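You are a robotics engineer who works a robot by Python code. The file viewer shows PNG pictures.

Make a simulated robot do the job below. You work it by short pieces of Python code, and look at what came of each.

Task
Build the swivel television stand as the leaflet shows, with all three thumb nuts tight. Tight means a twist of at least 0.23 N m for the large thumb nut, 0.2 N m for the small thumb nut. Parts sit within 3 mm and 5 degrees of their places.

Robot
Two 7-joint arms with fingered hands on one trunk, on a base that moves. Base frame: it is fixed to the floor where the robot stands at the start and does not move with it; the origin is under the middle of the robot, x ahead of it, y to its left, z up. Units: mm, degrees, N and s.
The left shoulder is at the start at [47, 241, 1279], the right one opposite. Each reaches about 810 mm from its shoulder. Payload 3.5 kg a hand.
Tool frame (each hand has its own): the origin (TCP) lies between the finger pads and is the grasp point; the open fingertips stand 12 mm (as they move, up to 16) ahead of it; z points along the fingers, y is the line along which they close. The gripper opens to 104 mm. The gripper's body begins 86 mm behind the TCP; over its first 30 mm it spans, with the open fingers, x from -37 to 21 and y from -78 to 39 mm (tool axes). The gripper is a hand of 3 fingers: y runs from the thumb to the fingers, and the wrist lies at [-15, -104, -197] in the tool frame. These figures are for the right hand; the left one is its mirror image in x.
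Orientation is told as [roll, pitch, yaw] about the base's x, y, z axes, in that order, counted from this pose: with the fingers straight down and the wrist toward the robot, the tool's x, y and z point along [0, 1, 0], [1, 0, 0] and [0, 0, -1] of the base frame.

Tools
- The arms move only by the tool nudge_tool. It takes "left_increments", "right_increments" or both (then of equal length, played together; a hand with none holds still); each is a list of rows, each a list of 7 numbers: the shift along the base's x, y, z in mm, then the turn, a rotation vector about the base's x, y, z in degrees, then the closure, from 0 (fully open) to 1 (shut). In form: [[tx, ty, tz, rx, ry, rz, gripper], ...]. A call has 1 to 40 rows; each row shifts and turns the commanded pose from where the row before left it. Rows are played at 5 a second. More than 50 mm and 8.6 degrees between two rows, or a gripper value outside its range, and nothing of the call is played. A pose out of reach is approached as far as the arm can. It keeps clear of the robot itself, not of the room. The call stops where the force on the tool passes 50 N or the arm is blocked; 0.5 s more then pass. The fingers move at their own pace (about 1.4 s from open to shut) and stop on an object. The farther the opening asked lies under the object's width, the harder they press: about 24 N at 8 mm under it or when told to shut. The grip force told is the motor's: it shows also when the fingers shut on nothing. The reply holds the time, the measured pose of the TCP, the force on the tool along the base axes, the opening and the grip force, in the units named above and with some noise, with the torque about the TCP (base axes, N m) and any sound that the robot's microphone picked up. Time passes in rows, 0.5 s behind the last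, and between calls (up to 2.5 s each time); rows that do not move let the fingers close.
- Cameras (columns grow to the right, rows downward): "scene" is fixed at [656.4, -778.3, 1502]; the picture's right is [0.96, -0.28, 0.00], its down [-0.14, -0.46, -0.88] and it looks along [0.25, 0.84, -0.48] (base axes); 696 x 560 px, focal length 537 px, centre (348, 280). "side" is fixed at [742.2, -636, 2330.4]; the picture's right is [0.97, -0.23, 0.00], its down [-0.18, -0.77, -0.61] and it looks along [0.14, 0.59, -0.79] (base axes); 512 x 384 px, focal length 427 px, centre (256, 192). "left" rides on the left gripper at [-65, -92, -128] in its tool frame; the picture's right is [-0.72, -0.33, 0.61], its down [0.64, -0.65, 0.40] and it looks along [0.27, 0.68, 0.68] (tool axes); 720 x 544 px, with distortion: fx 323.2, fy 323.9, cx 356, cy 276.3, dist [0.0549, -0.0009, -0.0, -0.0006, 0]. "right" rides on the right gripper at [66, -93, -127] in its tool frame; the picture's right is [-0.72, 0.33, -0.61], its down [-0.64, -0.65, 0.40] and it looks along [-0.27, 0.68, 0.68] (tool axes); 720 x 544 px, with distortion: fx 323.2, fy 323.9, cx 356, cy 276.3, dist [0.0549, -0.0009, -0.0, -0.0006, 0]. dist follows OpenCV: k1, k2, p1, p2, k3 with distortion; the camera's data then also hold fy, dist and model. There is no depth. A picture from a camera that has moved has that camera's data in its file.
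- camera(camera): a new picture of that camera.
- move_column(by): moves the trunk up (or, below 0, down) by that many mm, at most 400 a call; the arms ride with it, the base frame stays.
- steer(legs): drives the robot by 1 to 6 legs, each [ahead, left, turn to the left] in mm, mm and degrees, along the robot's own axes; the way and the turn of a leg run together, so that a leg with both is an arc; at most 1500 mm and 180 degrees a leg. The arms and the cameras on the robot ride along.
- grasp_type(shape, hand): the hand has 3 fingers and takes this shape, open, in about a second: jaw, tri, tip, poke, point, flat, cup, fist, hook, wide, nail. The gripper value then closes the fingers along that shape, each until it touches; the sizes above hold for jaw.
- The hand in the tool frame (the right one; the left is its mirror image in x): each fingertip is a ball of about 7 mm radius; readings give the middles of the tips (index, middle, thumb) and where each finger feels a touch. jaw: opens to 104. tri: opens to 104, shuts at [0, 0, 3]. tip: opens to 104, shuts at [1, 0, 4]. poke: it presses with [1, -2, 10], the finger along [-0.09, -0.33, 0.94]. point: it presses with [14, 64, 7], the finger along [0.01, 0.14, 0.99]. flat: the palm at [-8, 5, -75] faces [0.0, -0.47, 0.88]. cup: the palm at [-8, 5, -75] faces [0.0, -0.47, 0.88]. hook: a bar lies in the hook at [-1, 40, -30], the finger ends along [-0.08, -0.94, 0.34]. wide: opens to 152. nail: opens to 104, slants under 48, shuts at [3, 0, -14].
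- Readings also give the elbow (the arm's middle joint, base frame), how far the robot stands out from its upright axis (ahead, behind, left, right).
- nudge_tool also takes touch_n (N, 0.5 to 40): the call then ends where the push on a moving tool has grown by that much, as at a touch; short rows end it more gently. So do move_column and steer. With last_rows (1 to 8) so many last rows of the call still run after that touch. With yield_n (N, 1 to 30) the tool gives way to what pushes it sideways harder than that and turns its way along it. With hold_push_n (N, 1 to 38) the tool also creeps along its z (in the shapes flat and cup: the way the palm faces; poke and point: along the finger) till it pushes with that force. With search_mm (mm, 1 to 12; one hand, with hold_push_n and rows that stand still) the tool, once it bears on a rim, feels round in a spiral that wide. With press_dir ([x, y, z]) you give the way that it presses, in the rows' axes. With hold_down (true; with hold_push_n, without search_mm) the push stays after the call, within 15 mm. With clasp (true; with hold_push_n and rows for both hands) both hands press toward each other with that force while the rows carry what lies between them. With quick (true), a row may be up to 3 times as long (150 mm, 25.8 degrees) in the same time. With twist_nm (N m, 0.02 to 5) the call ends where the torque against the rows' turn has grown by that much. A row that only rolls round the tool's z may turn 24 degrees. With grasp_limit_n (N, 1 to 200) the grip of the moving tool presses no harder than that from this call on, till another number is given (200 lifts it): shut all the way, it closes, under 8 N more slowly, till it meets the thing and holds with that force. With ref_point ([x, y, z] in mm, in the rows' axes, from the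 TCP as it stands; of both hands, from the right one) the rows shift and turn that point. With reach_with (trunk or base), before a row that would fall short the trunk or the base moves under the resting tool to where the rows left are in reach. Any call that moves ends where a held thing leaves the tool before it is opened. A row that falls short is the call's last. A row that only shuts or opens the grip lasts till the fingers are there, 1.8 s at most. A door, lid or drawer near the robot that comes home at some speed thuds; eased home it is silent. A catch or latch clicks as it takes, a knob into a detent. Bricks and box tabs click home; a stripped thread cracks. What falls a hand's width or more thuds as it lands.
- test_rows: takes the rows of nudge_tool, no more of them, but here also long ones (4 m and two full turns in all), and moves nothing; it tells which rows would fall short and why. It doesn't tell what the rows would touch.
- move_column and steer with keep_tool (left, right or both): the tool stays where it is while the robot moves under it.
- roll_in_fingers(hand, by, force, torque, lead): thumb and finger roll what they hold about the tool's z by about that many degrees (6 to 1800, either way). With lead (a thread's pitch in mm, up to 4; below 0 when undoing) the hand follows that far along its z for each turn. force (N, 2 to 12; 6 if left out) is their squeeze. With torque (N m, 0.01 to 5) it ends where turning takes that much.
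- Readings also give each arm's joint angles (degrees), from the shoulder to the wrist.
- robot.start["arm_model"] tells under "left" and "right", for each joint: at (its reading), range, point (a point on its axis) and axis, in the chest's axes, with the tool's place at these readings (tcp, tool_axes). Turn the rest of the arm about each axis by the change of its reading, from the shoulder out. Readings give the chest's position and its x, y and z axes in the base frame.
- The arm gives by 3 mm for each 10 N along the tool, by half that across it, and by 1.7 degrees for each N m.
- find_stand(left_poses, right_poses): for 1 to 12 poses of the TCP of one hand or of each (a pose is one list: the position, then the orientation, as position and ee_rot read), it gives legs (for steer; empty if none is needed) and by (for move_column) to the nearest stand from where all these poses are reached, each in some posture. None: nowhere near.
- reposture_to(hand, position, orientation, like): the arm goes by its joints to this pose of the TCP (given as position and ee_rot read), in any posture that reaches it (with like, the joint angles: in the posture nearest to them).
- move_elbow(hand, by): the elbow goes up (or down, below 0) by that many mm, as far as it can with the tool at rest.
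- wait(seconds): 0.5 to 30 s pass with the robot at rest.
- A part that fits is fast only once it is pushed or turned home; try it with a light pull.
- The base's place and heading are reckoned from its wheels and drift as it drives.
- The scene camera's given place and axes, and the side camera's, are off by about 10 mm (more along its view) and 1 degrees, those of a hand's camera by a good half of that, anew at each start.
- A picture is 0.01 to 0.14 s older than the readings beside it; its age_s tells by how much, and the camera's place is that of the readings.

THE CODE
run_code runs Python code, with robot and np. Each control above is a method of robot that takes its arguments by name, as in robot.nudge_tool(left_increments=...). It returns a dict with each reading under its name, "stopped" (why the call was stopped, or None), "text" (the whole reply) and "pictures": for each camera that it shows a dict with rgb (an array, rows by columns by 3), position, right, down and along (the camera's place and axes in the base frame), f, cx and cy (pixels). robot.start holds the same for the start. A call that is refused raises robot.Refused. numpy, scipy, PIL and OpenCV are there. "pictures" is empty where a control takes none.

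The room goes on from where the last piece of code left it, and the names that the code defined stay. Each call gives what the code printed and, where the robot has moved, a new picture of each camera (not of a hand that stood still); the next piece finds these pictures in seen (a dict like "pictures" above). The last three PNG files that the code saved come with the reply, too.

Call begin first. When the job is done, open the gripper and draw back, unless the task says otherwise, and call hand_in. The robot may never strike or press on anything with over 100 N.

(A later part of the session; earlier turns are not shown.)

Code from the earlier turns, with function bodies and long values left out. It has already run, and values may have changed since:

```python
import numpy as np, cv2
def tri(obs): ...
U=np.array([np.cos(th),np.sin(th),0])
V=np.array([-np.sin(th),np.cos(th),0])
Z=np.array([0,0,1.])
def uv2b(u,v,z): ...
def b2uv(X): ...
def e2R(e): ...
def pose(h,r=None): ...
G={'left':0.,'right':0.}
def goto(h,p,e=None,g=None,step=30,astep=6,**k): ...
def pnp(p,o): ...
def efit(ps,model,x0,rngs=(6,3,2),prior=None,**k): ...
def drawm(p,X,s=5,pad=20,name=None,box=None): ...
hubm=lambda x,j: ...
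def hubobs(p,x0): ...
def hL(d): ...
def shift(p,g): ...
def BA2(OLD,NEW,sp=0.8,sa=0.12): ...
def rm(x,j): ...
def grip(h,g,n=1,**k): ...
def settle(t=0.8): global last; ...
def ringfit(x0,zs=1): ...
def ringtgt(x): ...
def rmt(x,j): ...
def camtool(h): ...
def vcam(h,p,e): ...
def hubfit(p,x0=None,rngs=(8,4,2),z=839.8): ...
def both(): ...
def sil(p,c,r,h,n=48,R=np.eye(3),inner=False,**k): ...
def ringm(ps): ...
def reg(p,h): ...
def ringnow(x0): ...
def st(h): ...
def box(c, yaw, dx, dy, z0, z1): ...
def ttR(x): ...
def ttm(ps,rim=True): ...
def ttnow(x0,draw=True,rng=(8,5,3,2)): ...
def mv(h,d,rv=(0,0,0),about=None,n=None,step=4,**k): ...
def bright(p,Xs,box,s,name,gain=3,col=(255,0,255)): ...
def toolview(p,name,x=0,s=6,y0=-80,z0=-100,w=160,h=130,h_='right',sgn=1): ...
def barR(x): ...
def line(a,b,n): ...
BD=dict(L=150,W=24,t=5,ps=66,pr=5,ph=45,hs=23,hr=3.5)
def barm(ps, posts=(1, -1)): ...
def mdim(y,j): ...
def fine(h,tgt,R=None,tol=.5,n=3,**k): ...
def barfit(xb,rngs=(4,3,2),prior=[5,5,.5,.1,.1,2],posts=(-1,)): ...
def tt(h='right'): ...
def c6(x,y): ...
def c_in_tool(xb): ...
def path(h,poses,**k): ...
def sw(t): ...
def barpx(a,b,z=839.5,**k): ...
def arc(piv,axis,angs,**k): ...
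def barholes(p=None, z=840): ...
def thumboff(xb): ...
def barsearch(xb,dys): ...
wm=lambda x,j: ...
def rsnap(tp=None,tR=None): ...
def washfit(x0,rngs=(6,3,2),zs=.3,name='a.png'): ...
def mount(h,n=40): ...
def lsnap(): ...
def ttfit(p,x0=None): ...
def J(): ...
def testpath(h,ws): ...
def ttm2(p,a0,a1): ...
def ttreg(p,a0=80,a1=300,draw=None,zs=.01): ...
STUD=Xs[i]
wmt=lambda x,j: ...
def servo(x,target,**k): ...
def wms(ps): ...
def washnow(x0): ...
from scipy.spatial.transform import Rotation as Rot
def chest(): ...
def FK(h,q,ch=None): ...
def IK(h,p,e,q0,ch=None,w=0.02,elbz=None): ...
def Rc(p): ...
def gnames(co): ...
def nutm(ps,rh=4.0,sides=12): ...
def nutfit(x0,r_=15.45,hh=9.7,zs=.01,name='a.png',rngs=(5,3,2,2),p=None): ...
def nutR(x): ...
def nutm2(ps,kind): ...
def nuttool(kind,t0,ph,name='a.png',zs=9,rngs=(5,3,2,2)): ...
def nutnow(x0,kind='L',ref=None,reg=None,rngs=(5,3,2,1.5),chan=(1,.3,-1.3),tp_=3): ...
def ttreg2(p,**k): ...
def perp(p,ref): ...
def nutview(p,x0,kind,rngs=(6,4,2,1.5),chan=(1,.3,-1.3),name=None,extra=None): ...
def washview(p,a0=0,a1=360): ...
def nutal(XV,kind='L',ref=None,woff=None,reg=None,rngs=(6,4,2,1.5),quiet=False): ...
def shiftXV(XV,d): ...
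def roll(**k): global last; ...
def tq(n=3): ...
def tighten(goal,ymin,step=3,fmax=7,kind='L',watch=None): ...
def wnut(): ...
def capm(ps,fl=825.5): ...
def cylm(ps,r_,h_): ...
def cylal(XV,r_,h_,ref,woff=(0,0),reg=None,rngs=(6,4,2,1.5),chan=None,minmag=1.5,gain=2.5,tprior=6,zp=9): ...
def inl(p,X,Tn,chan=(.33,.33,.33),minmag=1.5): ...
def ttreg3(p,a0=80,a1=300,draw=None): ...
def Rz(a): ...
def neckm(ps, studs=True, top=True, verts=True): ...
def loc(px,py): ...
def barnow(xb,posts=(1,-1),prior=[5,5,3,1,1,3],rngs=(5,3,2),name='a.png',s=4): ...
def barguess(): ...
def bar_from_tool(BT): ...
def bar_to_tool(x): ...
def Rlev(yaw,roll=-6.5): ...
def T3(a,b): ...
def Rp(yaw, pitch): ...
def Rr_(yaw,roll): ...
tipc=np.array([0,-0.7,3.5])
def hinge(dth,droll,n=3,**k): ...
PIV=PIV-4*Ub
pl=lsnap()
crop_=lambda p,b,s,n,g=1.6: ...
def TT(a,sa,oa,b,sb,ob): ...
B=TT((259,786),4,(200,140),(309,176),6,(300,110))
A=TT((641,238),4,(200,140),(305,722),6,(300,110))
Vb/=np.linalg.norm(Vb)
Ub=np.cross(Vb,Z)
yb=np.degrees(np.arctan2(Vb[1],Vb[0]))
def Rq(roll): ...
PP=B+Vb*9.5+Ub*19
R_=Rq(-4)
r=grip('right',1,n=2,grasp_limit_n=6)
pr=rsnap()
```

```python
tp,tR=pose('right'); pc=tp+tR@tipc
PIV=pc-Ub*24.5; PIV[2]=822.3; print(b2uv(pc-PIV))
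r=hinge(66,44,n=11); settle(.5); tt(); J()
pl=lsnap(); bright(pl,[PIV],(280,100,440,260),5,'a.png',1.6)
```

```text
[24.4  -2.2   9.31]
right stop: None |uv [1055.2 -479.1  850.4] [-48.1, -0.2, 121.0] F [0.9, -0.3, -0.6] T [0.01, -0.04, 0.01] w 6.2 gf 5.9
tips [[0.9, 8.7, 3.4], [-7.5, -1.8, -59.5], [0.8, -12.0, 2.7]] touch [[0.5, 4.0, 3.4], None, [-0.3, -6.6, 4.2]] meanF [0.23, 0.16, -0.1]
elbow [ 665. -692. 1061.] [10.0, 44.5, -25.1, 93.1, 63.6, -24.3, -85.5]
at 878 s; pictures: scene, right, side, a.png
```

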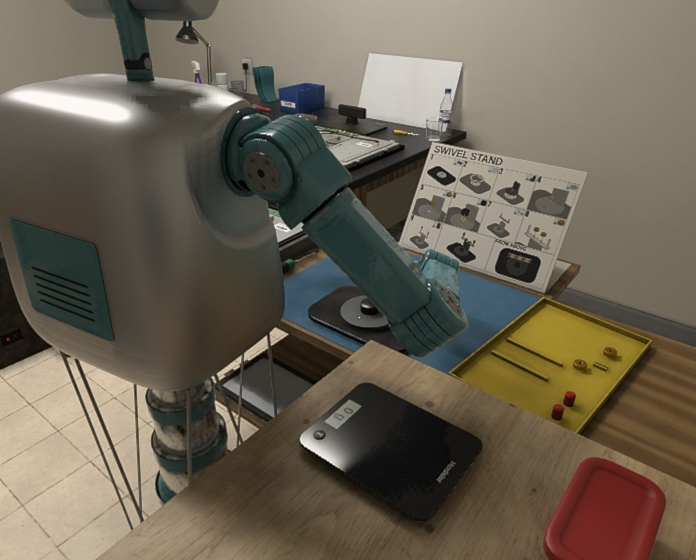

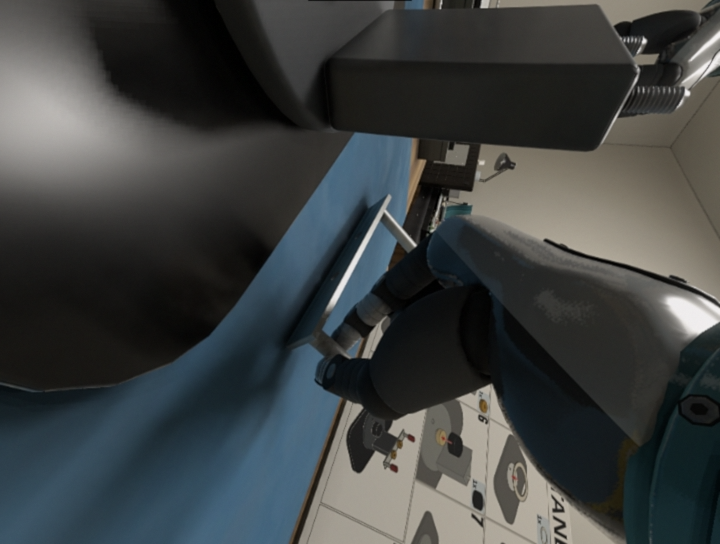

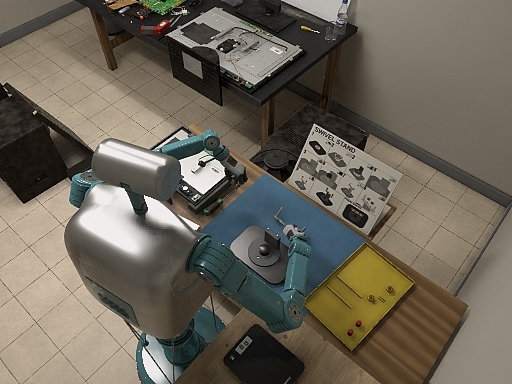

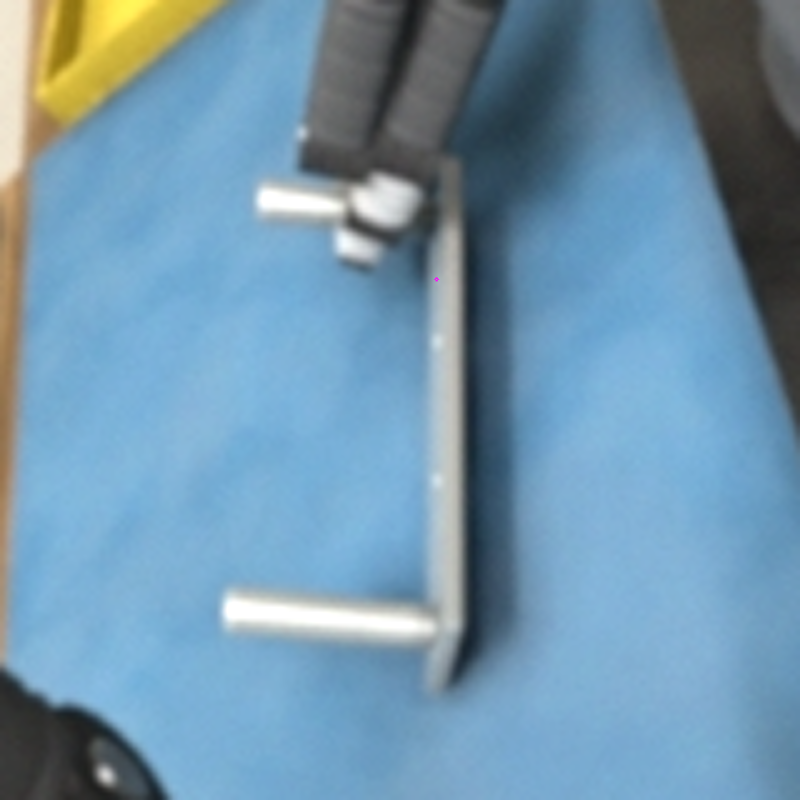

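```python
r=mv('right',12*U-22*V+0.5*Z,n=7,touch_n=4); tt()
PIV=PIV+12*U-22*V
tp,tR=pose('right'); pc=tp+tR@tipc
r=mv('right',-6*Ub-0.5*Z,rv=-Vb*14,about=pc,n=7,touch_n=4); settle(.5); tt(); J()
pl=lsnap(); bright(pl,[PIV],(280,90,440,250),5,'a.png',1.6)
```

```text
right stop: None |uv [1065.9 -499.6  850.5] [-47.9, -0.2, 121.1] F [0.0, -0.5, -1.3] T [-0.01, 0.01, 0.02] w 6.1 gf 5.5
tips [[0.9, 8.7, 3.4], [-7.5, -1.8, -59.5], [0.8, -12.0, 2.7]] touch [[0.5, 3.9, 3.7], None, [-0.4, -6.2, 4.0]] meanF None
right stop: None |uv [1059.5 -499.2  849.8] [-62.1, 0.1, 121.0] F [-0.4, 1.6, 1.8] T [0.02, -0.03, -0.01] w 6.2 gf 6.2
tips [[0.9, 8.7, 3.4], [-7.5, -1.8, -59.5], [0.2, -11.1, 2.9]] touch [[0.3, 4.4, 3.5], None, [0.3, -5.4, 4.4]] meanF [-0.69, 0.43, 1.29]
elbow [ 647. -696. 1058.] [4.8, 45.0, -25.2, 89.8, 93.5, -8.0, -125.7]
at 882 s; pictures: scene, right, side, a.png
```

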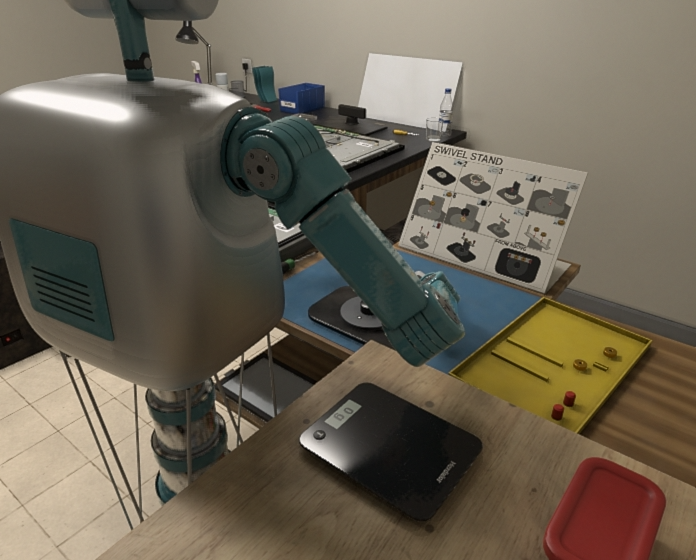

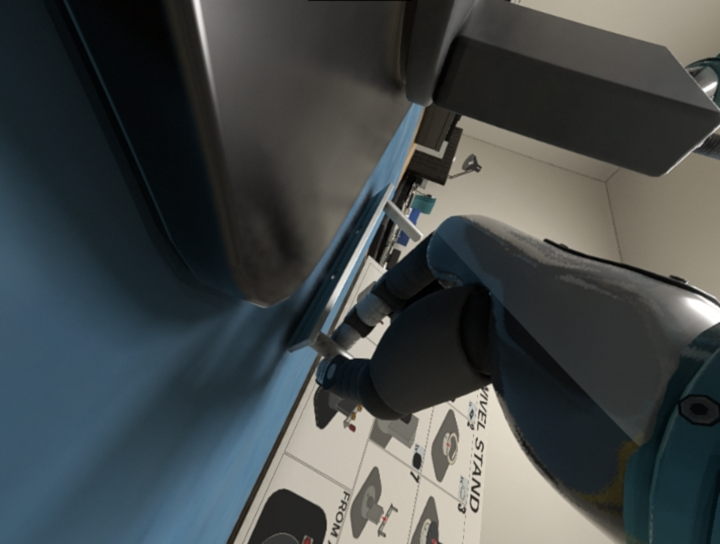

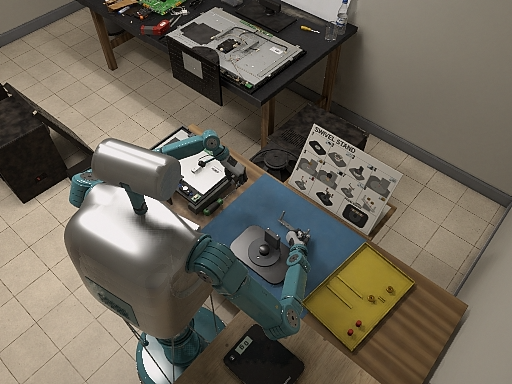

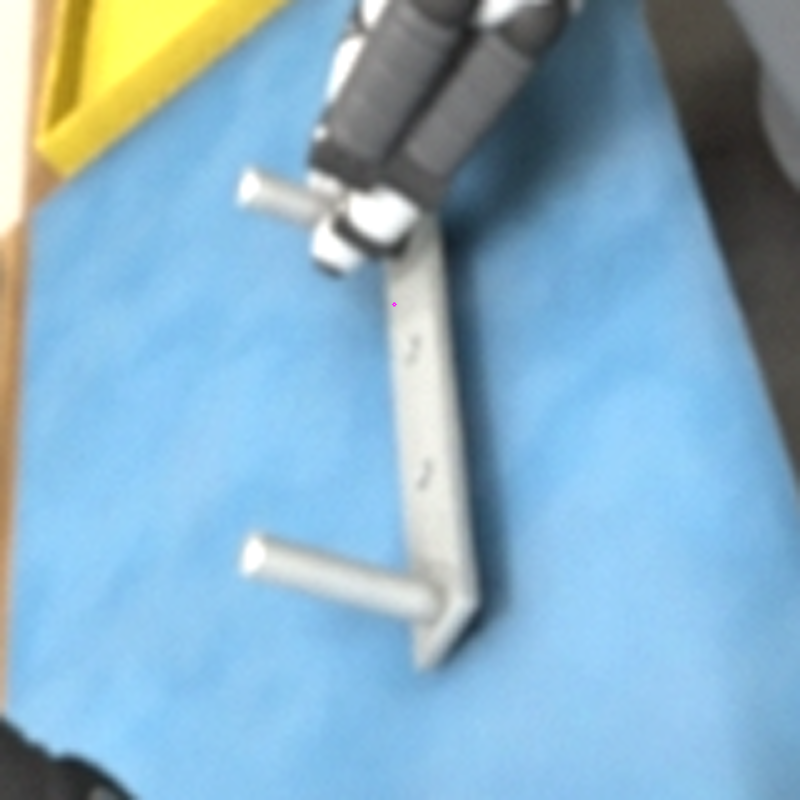

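```python
r=grip('right',0.62,n=3); settle(.8); tt()
pl=lsnap(); bright(pl,[PIV],(280,90,440,250),5,'a.png',1.6)
```

```text
right stop: None |uv [1059.8 -499.4  849.4] [-62.1, 0.1, 121.0] F [-0.4, 0.1, -0.2] T [0.02, 0.01, -0.01] w 38.3 gf 0.2
tips [[0.2, 26.6, 4.3], [-8.8, -4.5, -47.9], [0.0, -27.5, 3.3]] touch None meanF [0.05, -0.3, -0.22]
at 885 s; pictures: scene, right, side, a.png
```

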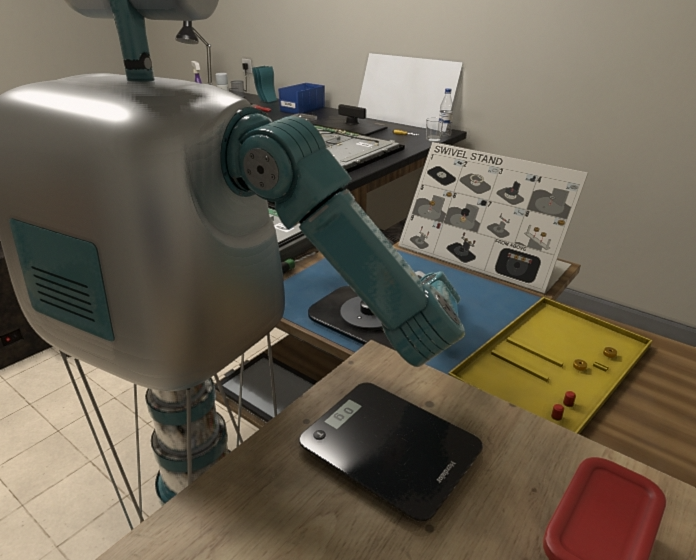

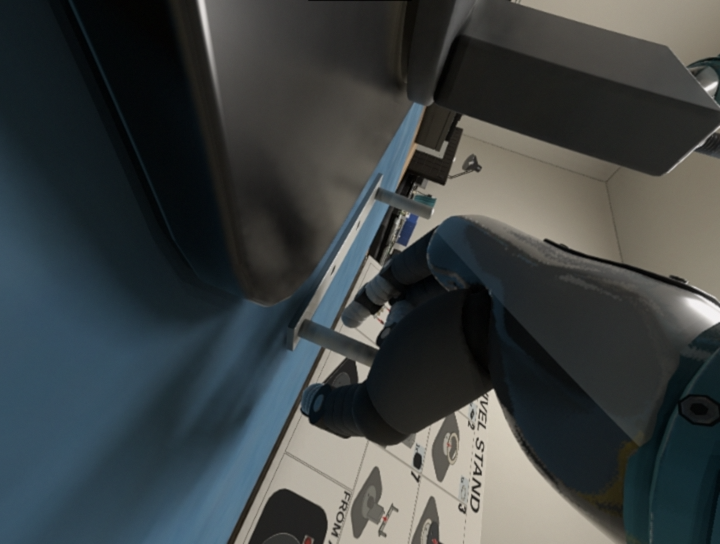

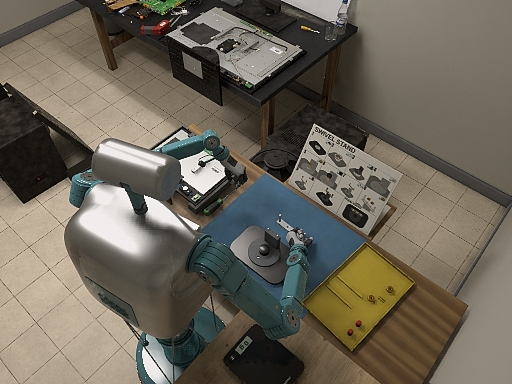

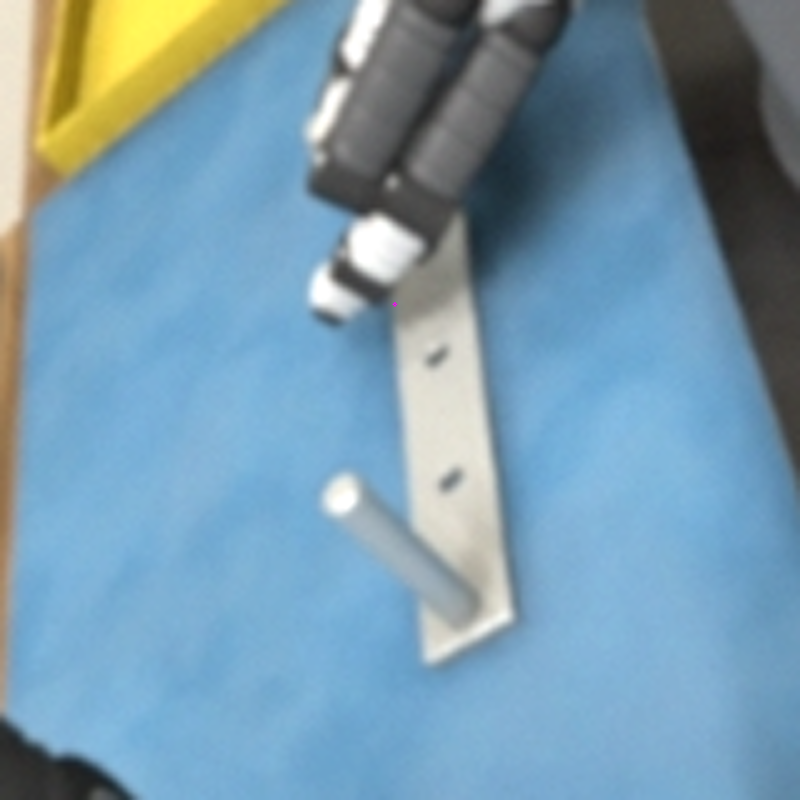

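```python
r=mv('right',[0,0,50],n=8,touch_n=4)
r=goto('right',uv2b(1070,-500,925),Rq(-15),step=10,astep=4,touch_n=5); J()
r=goto('right',uv2b(1075,-450,930),[0,0,70],step=15,astep=5,touch_n=5); J()
r=goto('right',uv2b(1090,-440,915),[0,0,33],step=15,astep=5,touch_n=5); J()
r=robot.grasp_type(shape='nail',hand='right'); last=r; G['right']=0
r=grip('right',0.62,n=2); settle(.5); tt()
xb=np.r_[uv2b(1049,-433,828),0,0,33]
BD['L']=150
xb=barnow(xb,prior=[9,9,.5,.2,.2,5],rngs=(12,8,5,3,2))
```

```text
right stop: None |uv [1059.7 -499.5  899.2] [-62.1, 0.1, 121.0] F [-0.3, -0.4, 0.4] T [-0.03, -0.01, 0.01] w 38.3 gf 0.1
right stop: None |uv [1070.9 -499.6  925.2] [-14.9, 0.1, 121.2] F [0.8, 0.2, -0.4] T [-0.01, 0.0, -0.01] w 38.3 gf 0.1
elbow [ 756. -673. 1102.] [35.2, 43.8, -22.6, 80.1, 78.0, -70.9, -73.7]
right stop: None |uv [1074.7 -449.7  929.2] [-0.1, 0.2, 69.4] F [-0.7, 0.0, 0.3] T [0.03, 0.02, 0.01] w 38.4 gf 0.1
elbow [ 751. -637. 1069.] [31.5, 34.9, -20.4, 92.7, 44.0, -69.8, -4.0]
right stop: None |uv [1089.  -440.6  915.4] [0.2, -0.2, 33.5] F [1.1, 0.4, 0.0] T [0.01, 0.03, -0.02] w 38.4 gf 0.0
elbow [ 747. -581. 1040.] [30.3, 23.4, -20.4, 94.0, 10.7, -78.7, 33.1]
right stop: None |uv [1088.8 -440.7  915.4] [0.1, -0.2, 33.5] F [0.2, -0.4, 0.5] T [0.0, 0.0, 0.02] w 40.3 gf 0.2
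tips [[0.5, 26.9, -13.7], [-8.8, -4.5, -47.9], [1.3, -27.0, -14.6]] touch None meanF [0.09, -0.18, -0.13]
bar [1050.76 -435.79  827.99] [-0.01 -0.9  34.23] 0.24 [80] centre in tool [  3.05 -38.55  87.28] axis in tool [-0.73  0.61] up [ 0.61 -0.55]
at 898 s; pictures: scene, right, side, a.png
```

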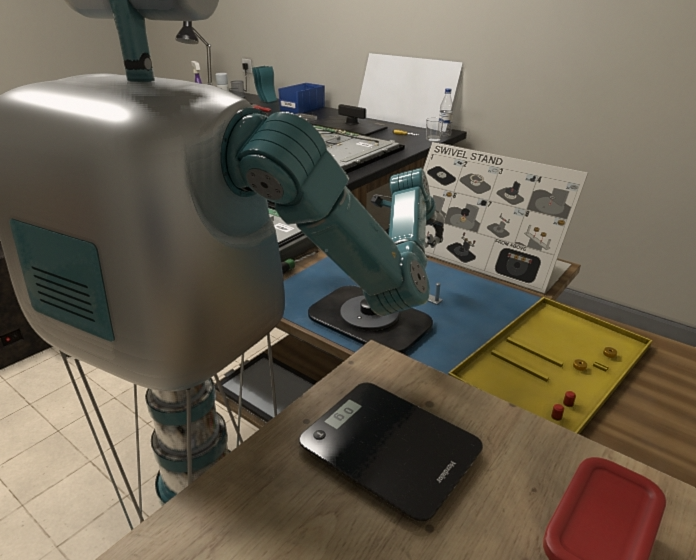

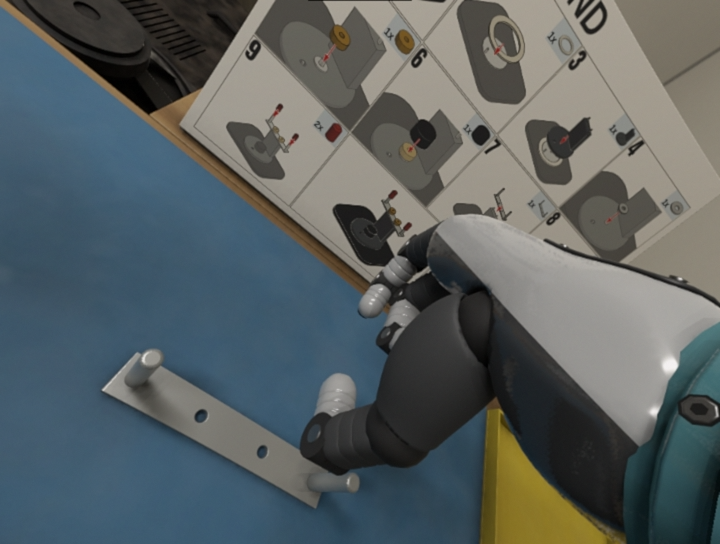

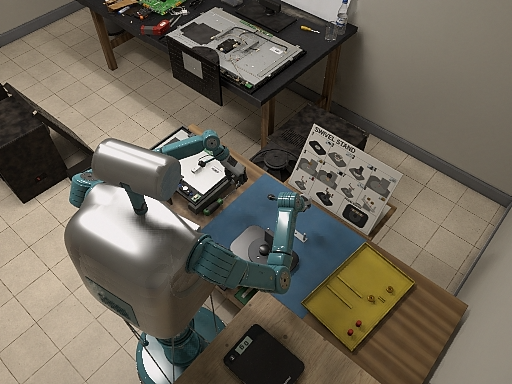

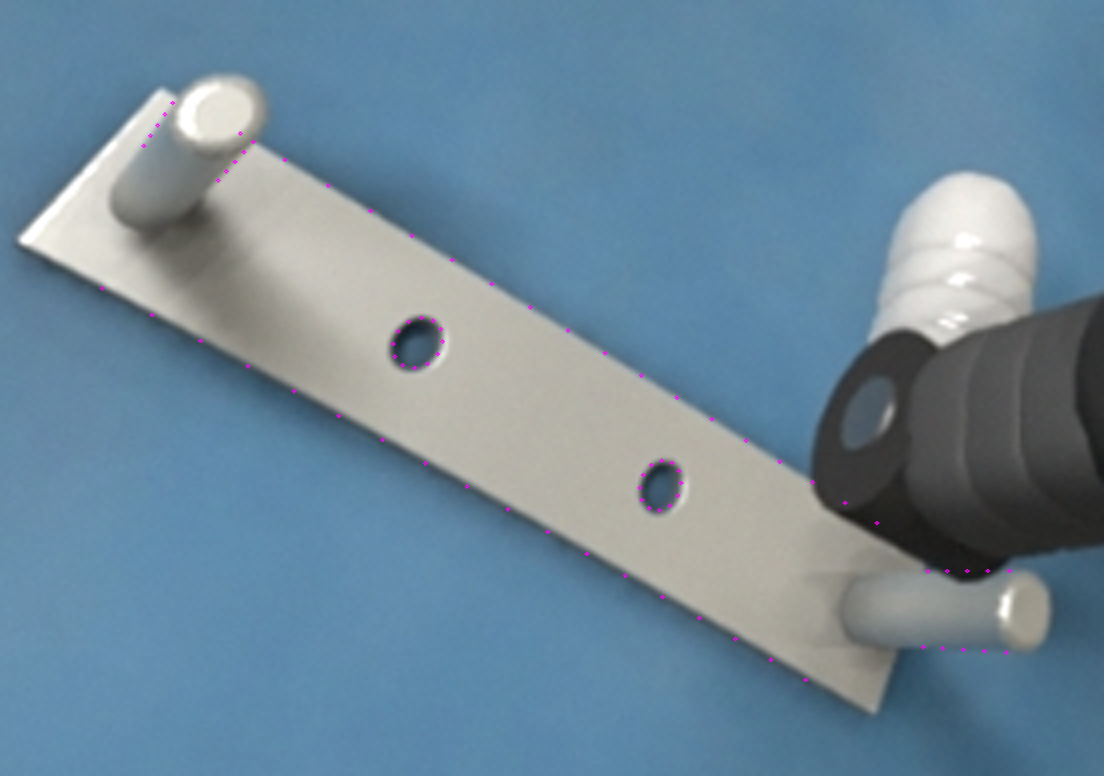

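```python
r=robot.grasp_type(shape='tri',hand='right'); last=r; G['right']=0
r=grip('right',0.95,n=2)
R9=Rp(34.2,12); Rb=barR(xb)
P_=xb[:3]-Rb[:,0]*30; 
r=goto('right',np.r_[P_[:2],860],R9,step=12,astep=4,touch_n=3); J()
r=mv('right',[0,0,-30],n=15,touch_n=2.5); tt()
r=mv('right',[0,0,1.0],n=1)
r=mv('right',Rb[:,0]*55,n=12,touch_n=5); tt()
r=mv('right',-Rb[:,0]*5+Z*25,n=4); settle(.5)
xb[:3]+=Rb[:,0]*47
xb=barnow(xb,prior=[9,9,.5,.2,.2,5],rngs=(12,8,5,3,2))
```

```text
right stop: None |uv [1088.8 -440.7  915.4] [0.1, -0.2, 33.5] F [0.3, -0.7, -0.2] T [0.04, -0.01, 0.02] w 3.9 gf 0.0
right stop: None |uv [1020.3 -432.7  859.9] [-0.3, 11.8, 34.1] F [0.3, 0.8, -0.3] T [-0.03, -0.02, -0.02] w 3.9 gf 0.0
elbow [ 725. -583. 1026.] [24.2, 22.6, -21.0, 95.4, 14.2, -84.8, 33.3]
right stop: stopped in row 13 (right hand): the force on the tool changed by as much as was asked; the |uv [1022.6 -433.   836.1] [-0.3, 11.7, 34.1] F [-0.3, -0.4, 0.6] T [0.03, 0.03, -0.03] w 5.0 gf 0.1
tips [[9.6, 9.7, 3.9], [-9.4, 10.5, 3.9], [0.0, -10.5, 3.1]] touch [[4.8, 10.9, 11.8], None, None] meanF None
right stop: None |uv [1022.9 -434.4  837.4] [-0.3, 11.8, 34.1] F [-0.2, 0.8, -0.7] T [0.01, 0.01, -0.04] w 4.9 gf 0.0
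right stop: None |uv [1076.8 -436.   839.3] [-0.3, 11.8, 34.1] F [0.2, -1.2, 1.5] T [0.01, 0.01, -0.01] w 5.5 gf 0.1
tips [[8.6, 11.2, 4.0], [-9.4, 10.5, 3.9], [0.0, -10.5, 3.1]] touch [[5.3, 13.5, 11.2], None, None] meanF None
right stop: None |uv [1072.4 -435.5  863.6] [-0.3, 11.7, 34.1] F [0.0, -0.3, -0.3] T [0.02, 0.0, -0.03] w 4.6 gf 0.1
bar [1099.56 -437.09  825.7 ] [-0.01 -0.9  35.07] 0.53 [46] centre in tool [-0.25 34.1  31.29] axis in tool [-0.84  0.41] up [  0.21 -12.44]
at 913 s; pictures: scene, right, side, a.png
```

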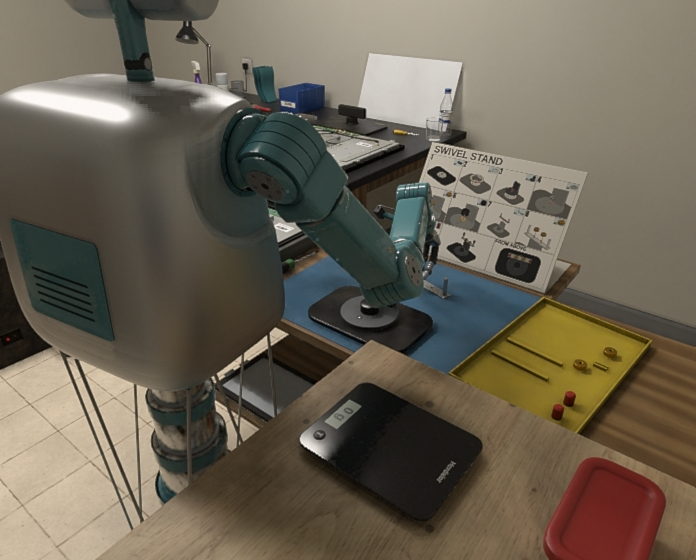

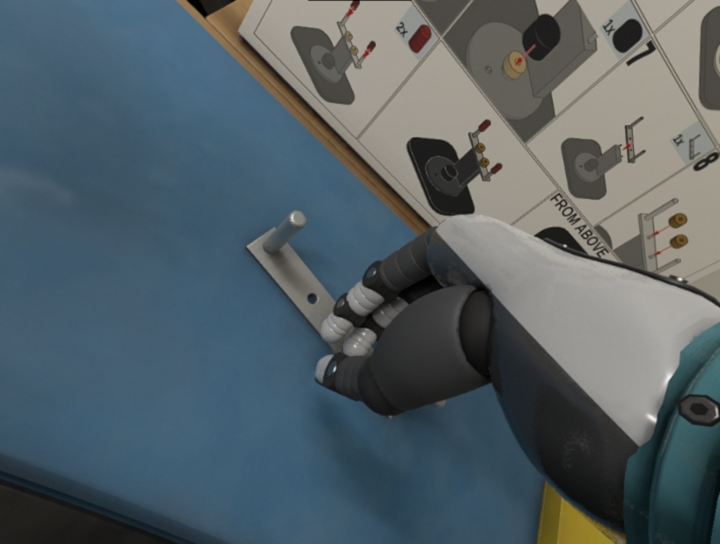

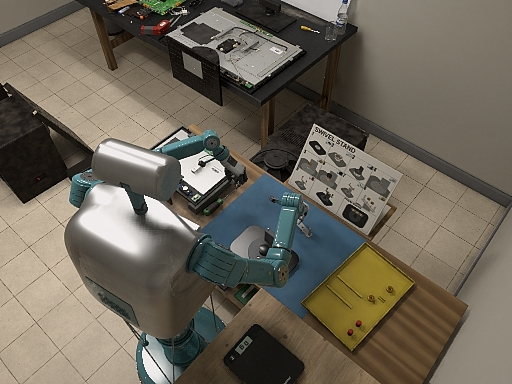

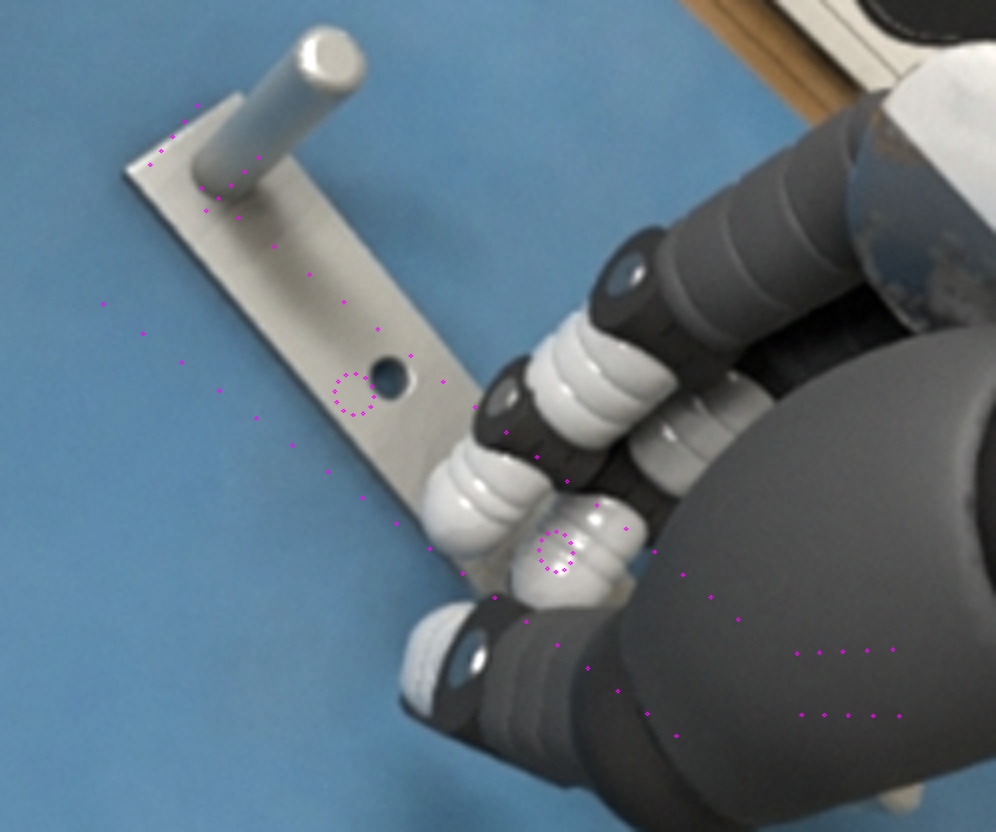

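```python
r=goto('right',uv2b(1130,-445,895),[0,0,20],step=12,astep=4,touch_n=4); J()
r=robot.grasp_type(shape='nail',hand='right'); last=r; G['right']=0
r=grip('right',0.62,n=2); settle(.5)
best=[]
p_=rsnap()
for yw in (14,18,22,26):
  for du in (-4,0,4):
    x,e,n=efit([p_],barm([p_],(1,-1)),np.r_[uv2b(1100+du,-437,828),0,0,yw],rngs=(10,6,3,2),prior=[9,9,.5,.2,.2,5]); best.append((inl(p_,*barm([p_],(1,-1))(x,0)),x))
xb=max(best,key=lambda t:t[0])[1]
xb=barnow(xb,prior=[9,9,.5,.2,.2,5])
```

```text
right stop: None |uv [1130.6 -444.1  894.8] [0.5, 0.4, 20.1] F [-0.6, 0.0, 0.5] T [-0.02, 0.0, 0.02] w 4.5 gf 0.1
elbow [ 774. -545. 1051.] [37.1, 16.9, -20.6, 78.2, 1.4, -76.7, 42.5]
right stop: None |uv [1130.5 -444.   894.9] [0.3, 0.4, 20.1] F [0.4, -0.2, -1.1] T [0.0, -0.02, 0.0] w 41.2 gf 0.0
bar [1098.33 -438.24  827.91] [-0.04  0.   22.12] 0.24 [76] centre in tool [ -3.63 -32.09  67.19] axis in tool [-2.01  0.35] up [ 0.33 -0.39]
at 919 s; pictures: scene, right, side, a.png
```

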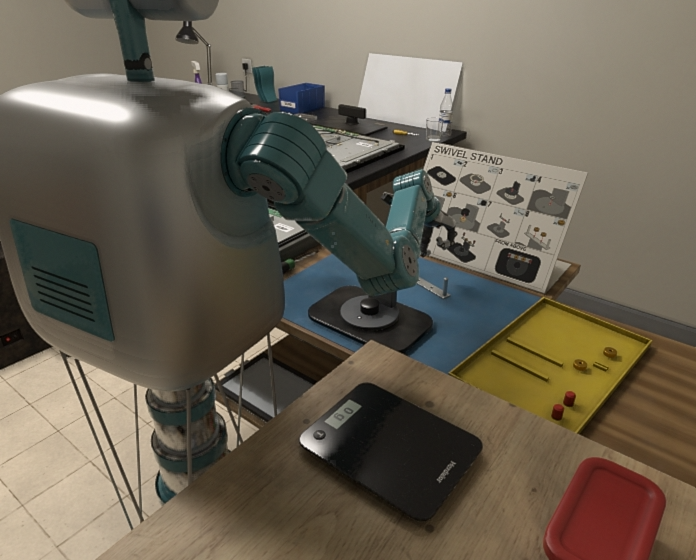

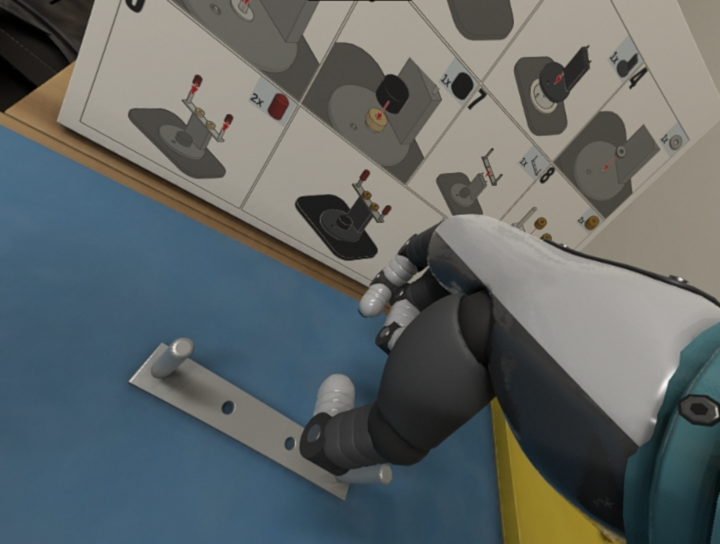

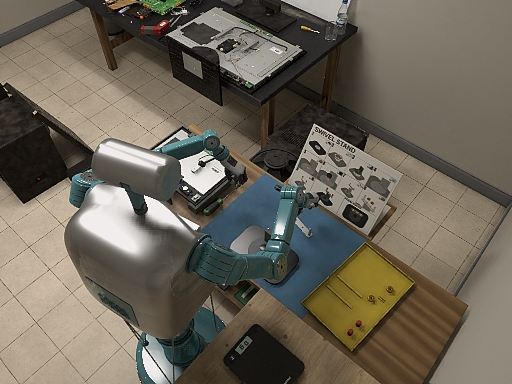

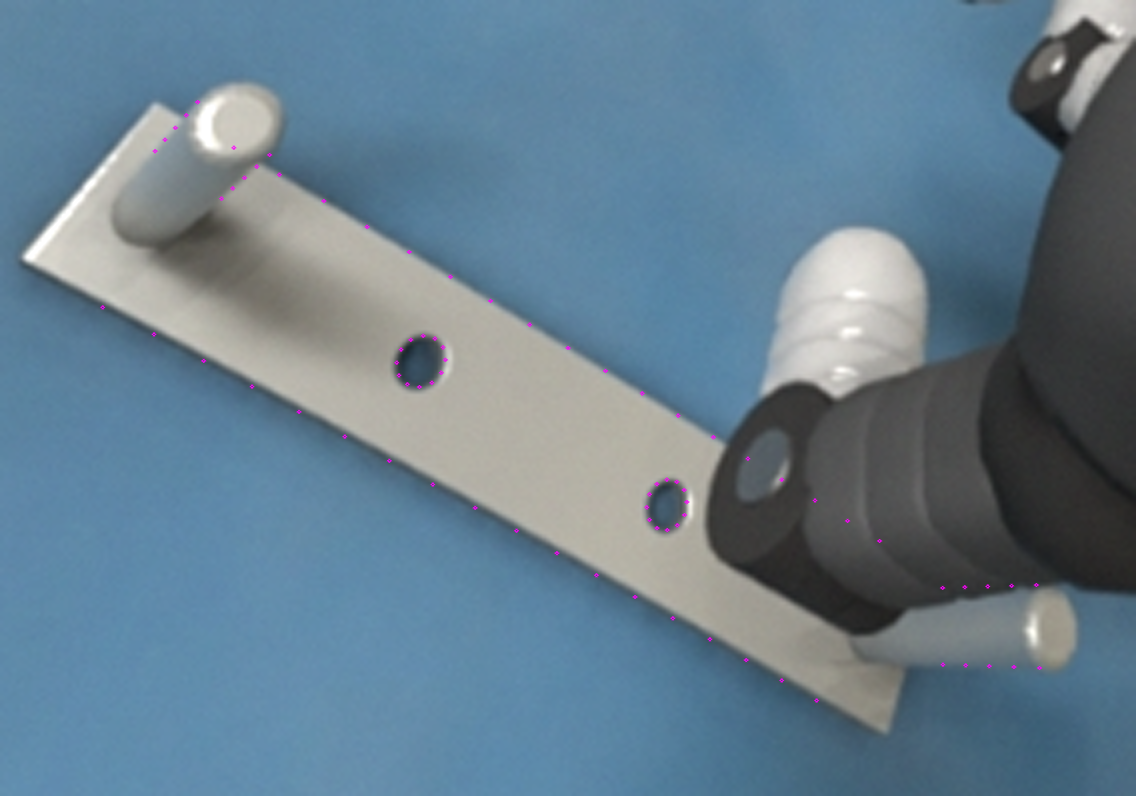

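```python
R_=e2R([0,0,xb[5]]); P_=xb[:3]-R_@np.array([2.0-0.7,0.5,0])
r=goto('right',np.r_[P_[:2],850],R_,g=0.65,step=12,astep=3,touch_n=3); fine('right',np.r_[P_[:2],828],R_,touch_n=3); J()
r=mv('right',[0,0,-18],n=12,touch_n=2.5); settle(.5); tt(); J()
xb=barnow(xb,prior=[9,9,2,.2,.2,5])
```

```text
right stop: None |uv [1097.  -439.8  851. ] [0.1, -0.1, 21.8] F [0.4, 0.7, 0.1] T [0.0, 0.01, 0.02] w 36.9 gf 0.0
right stop: None |uv [1097.4 -440.   829.5] [0.3, 0.3, 22.4] F [0.2, -0.7, -0.9] T [-0.01, 0.0, 0.03] w 36.9 gf 0.1
elbow [ 740. -550. 1025.] [28.8, 16.7, -21.9, 77.8, -1.4, -68.0, 44.7]
right stop: stopped in row 11 (right hand): the force on the tool changed by as much as was asked; the |uv [1097.9 -439.9  815.4] [0.3, 0.2, 22.4] F [0.0, -0.2, 2.9] T [0.02, -0.06, 0.01] w 36.5 gf 0.2
tips [[2.1, 24.6, -14.2], [-9.1, -3.5, -46.3], [1.6, -25.7, -15.4]] touch [[4.8, 22.2, -6.7], None, None] meanF [-0.06, 0.11, 2.05]
elbow [ 738. -547. 1023.] [28.7, 16.1, -22.1, 75.2, -2.1, -65.5, 45.2]
bar [1097.99 -439.    829.15] [-0.01  0.01 21.9 ] 0.16 [57] centre in tool [  1.01  -0.17 -13.75] axis in tool [0.5 0.3] up [ 0.3  -0.19]
at 930 s; pictures: scene, right, side, a.png
```

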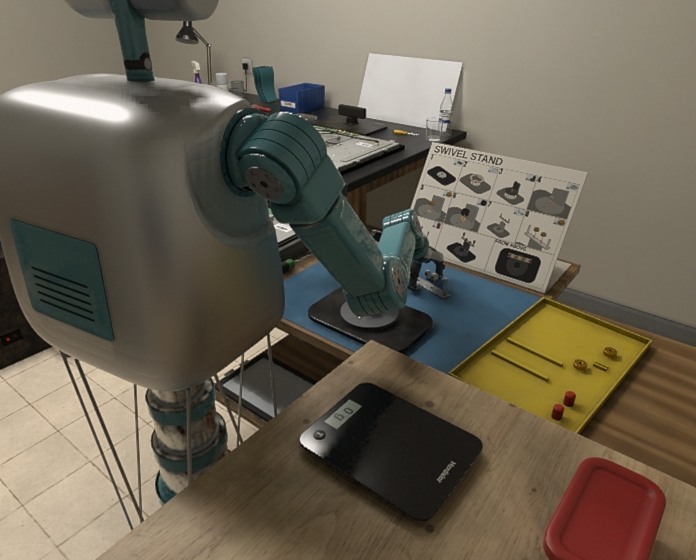

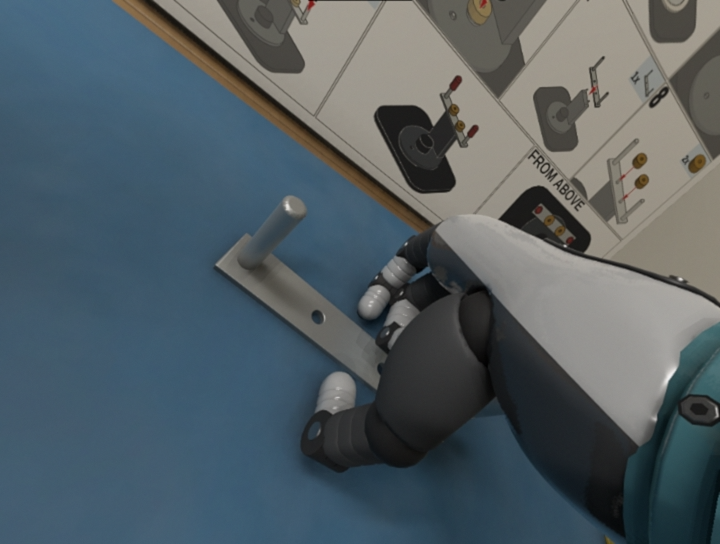

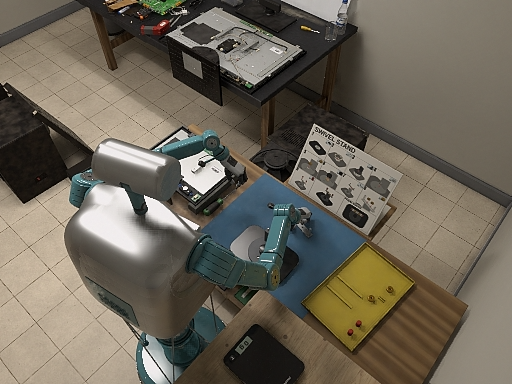

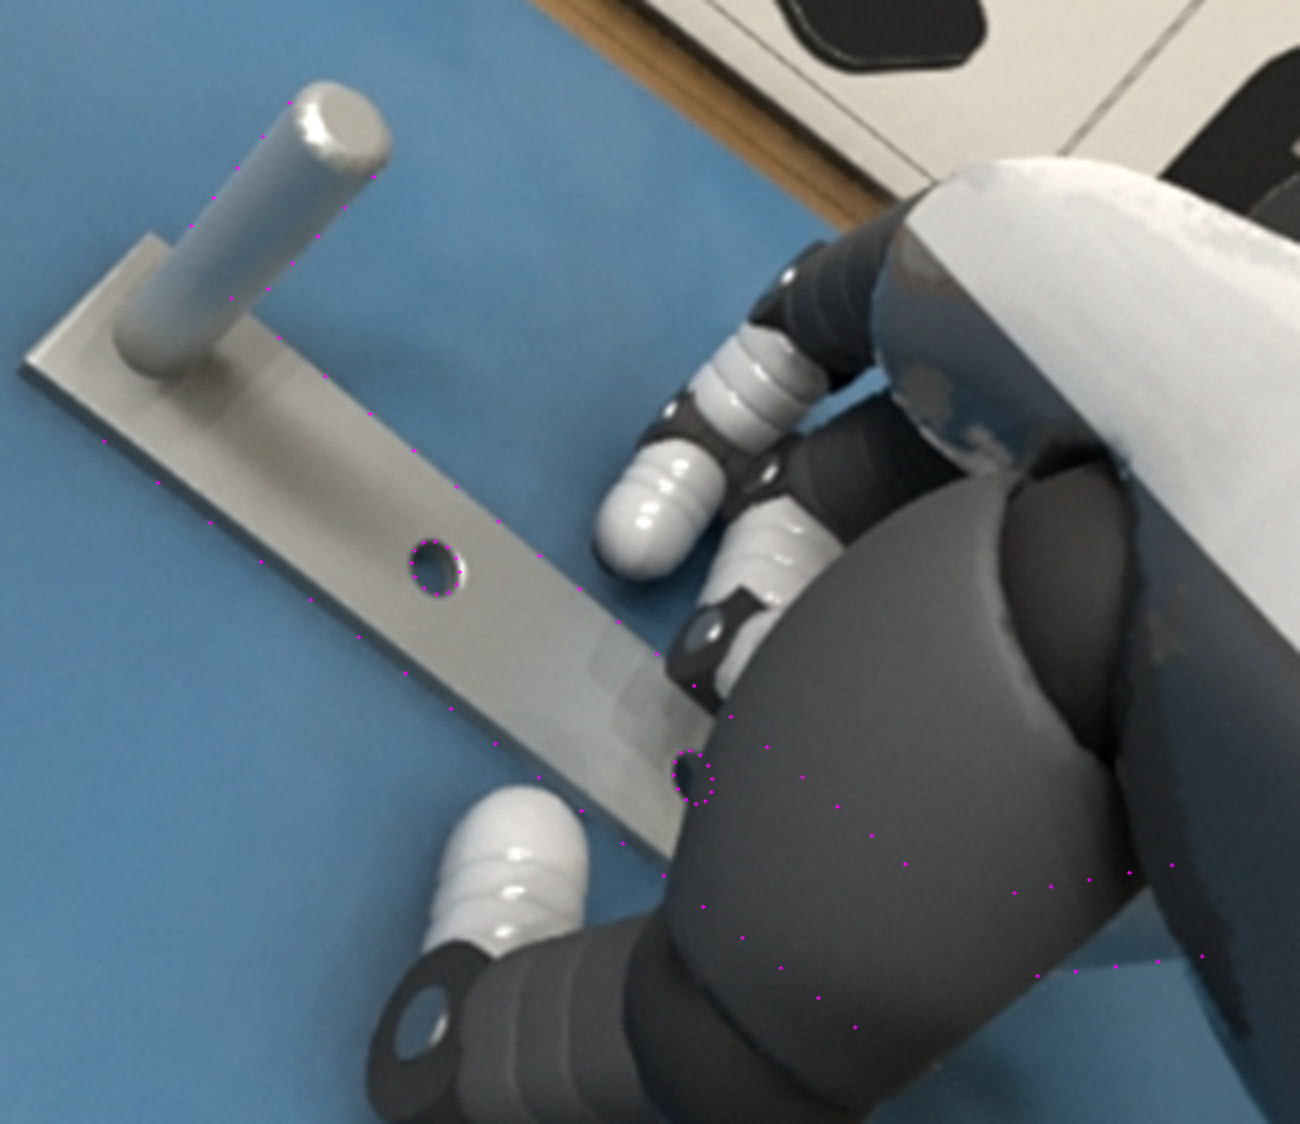

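```python
r=grip('right',1,n=3,grasp_limit_n=8,hold_push_n=3); settle(.8); st('right'); tt()
xb=barnow(xb,prior=[9,9,2,3,3,5])
```

```text
right stop: None |uv [1098.  -440.1  815.2] [0.2, 0.2, 22.6] F [0.8, -1.3, 2.1] T [0.05, 0.01, 0.01] w 19.2 gf 7.0
right stop: None |uv [1098.  -440.1  815.2] [0.2, 0.2, 22.6] F [0.4, -0.1, 2.0] T [0.02, 0.01, 0.01] w 19.2 gf 7.3
tips [[2.6, 16.0, -13.9], [-9.7, -2.6, -57.0], [2.2, -17.7, -15.4]] touch [[0.0, 10.9, -9.4], None, [-0.2, -13.0, -9.2]] meanF [0.09, -0.87, 2.47]
bar [1096.86 -438.29  829.51] [ 0.25  0.06 22.2 ] 0.13 [56] centre in tool [  1.59  -1.57 -14.3 ] axis in tool [ 0.4  -0.06] up [-0.06 -0.24]
at 933 s; pictures: scene, right, side, a.png
```

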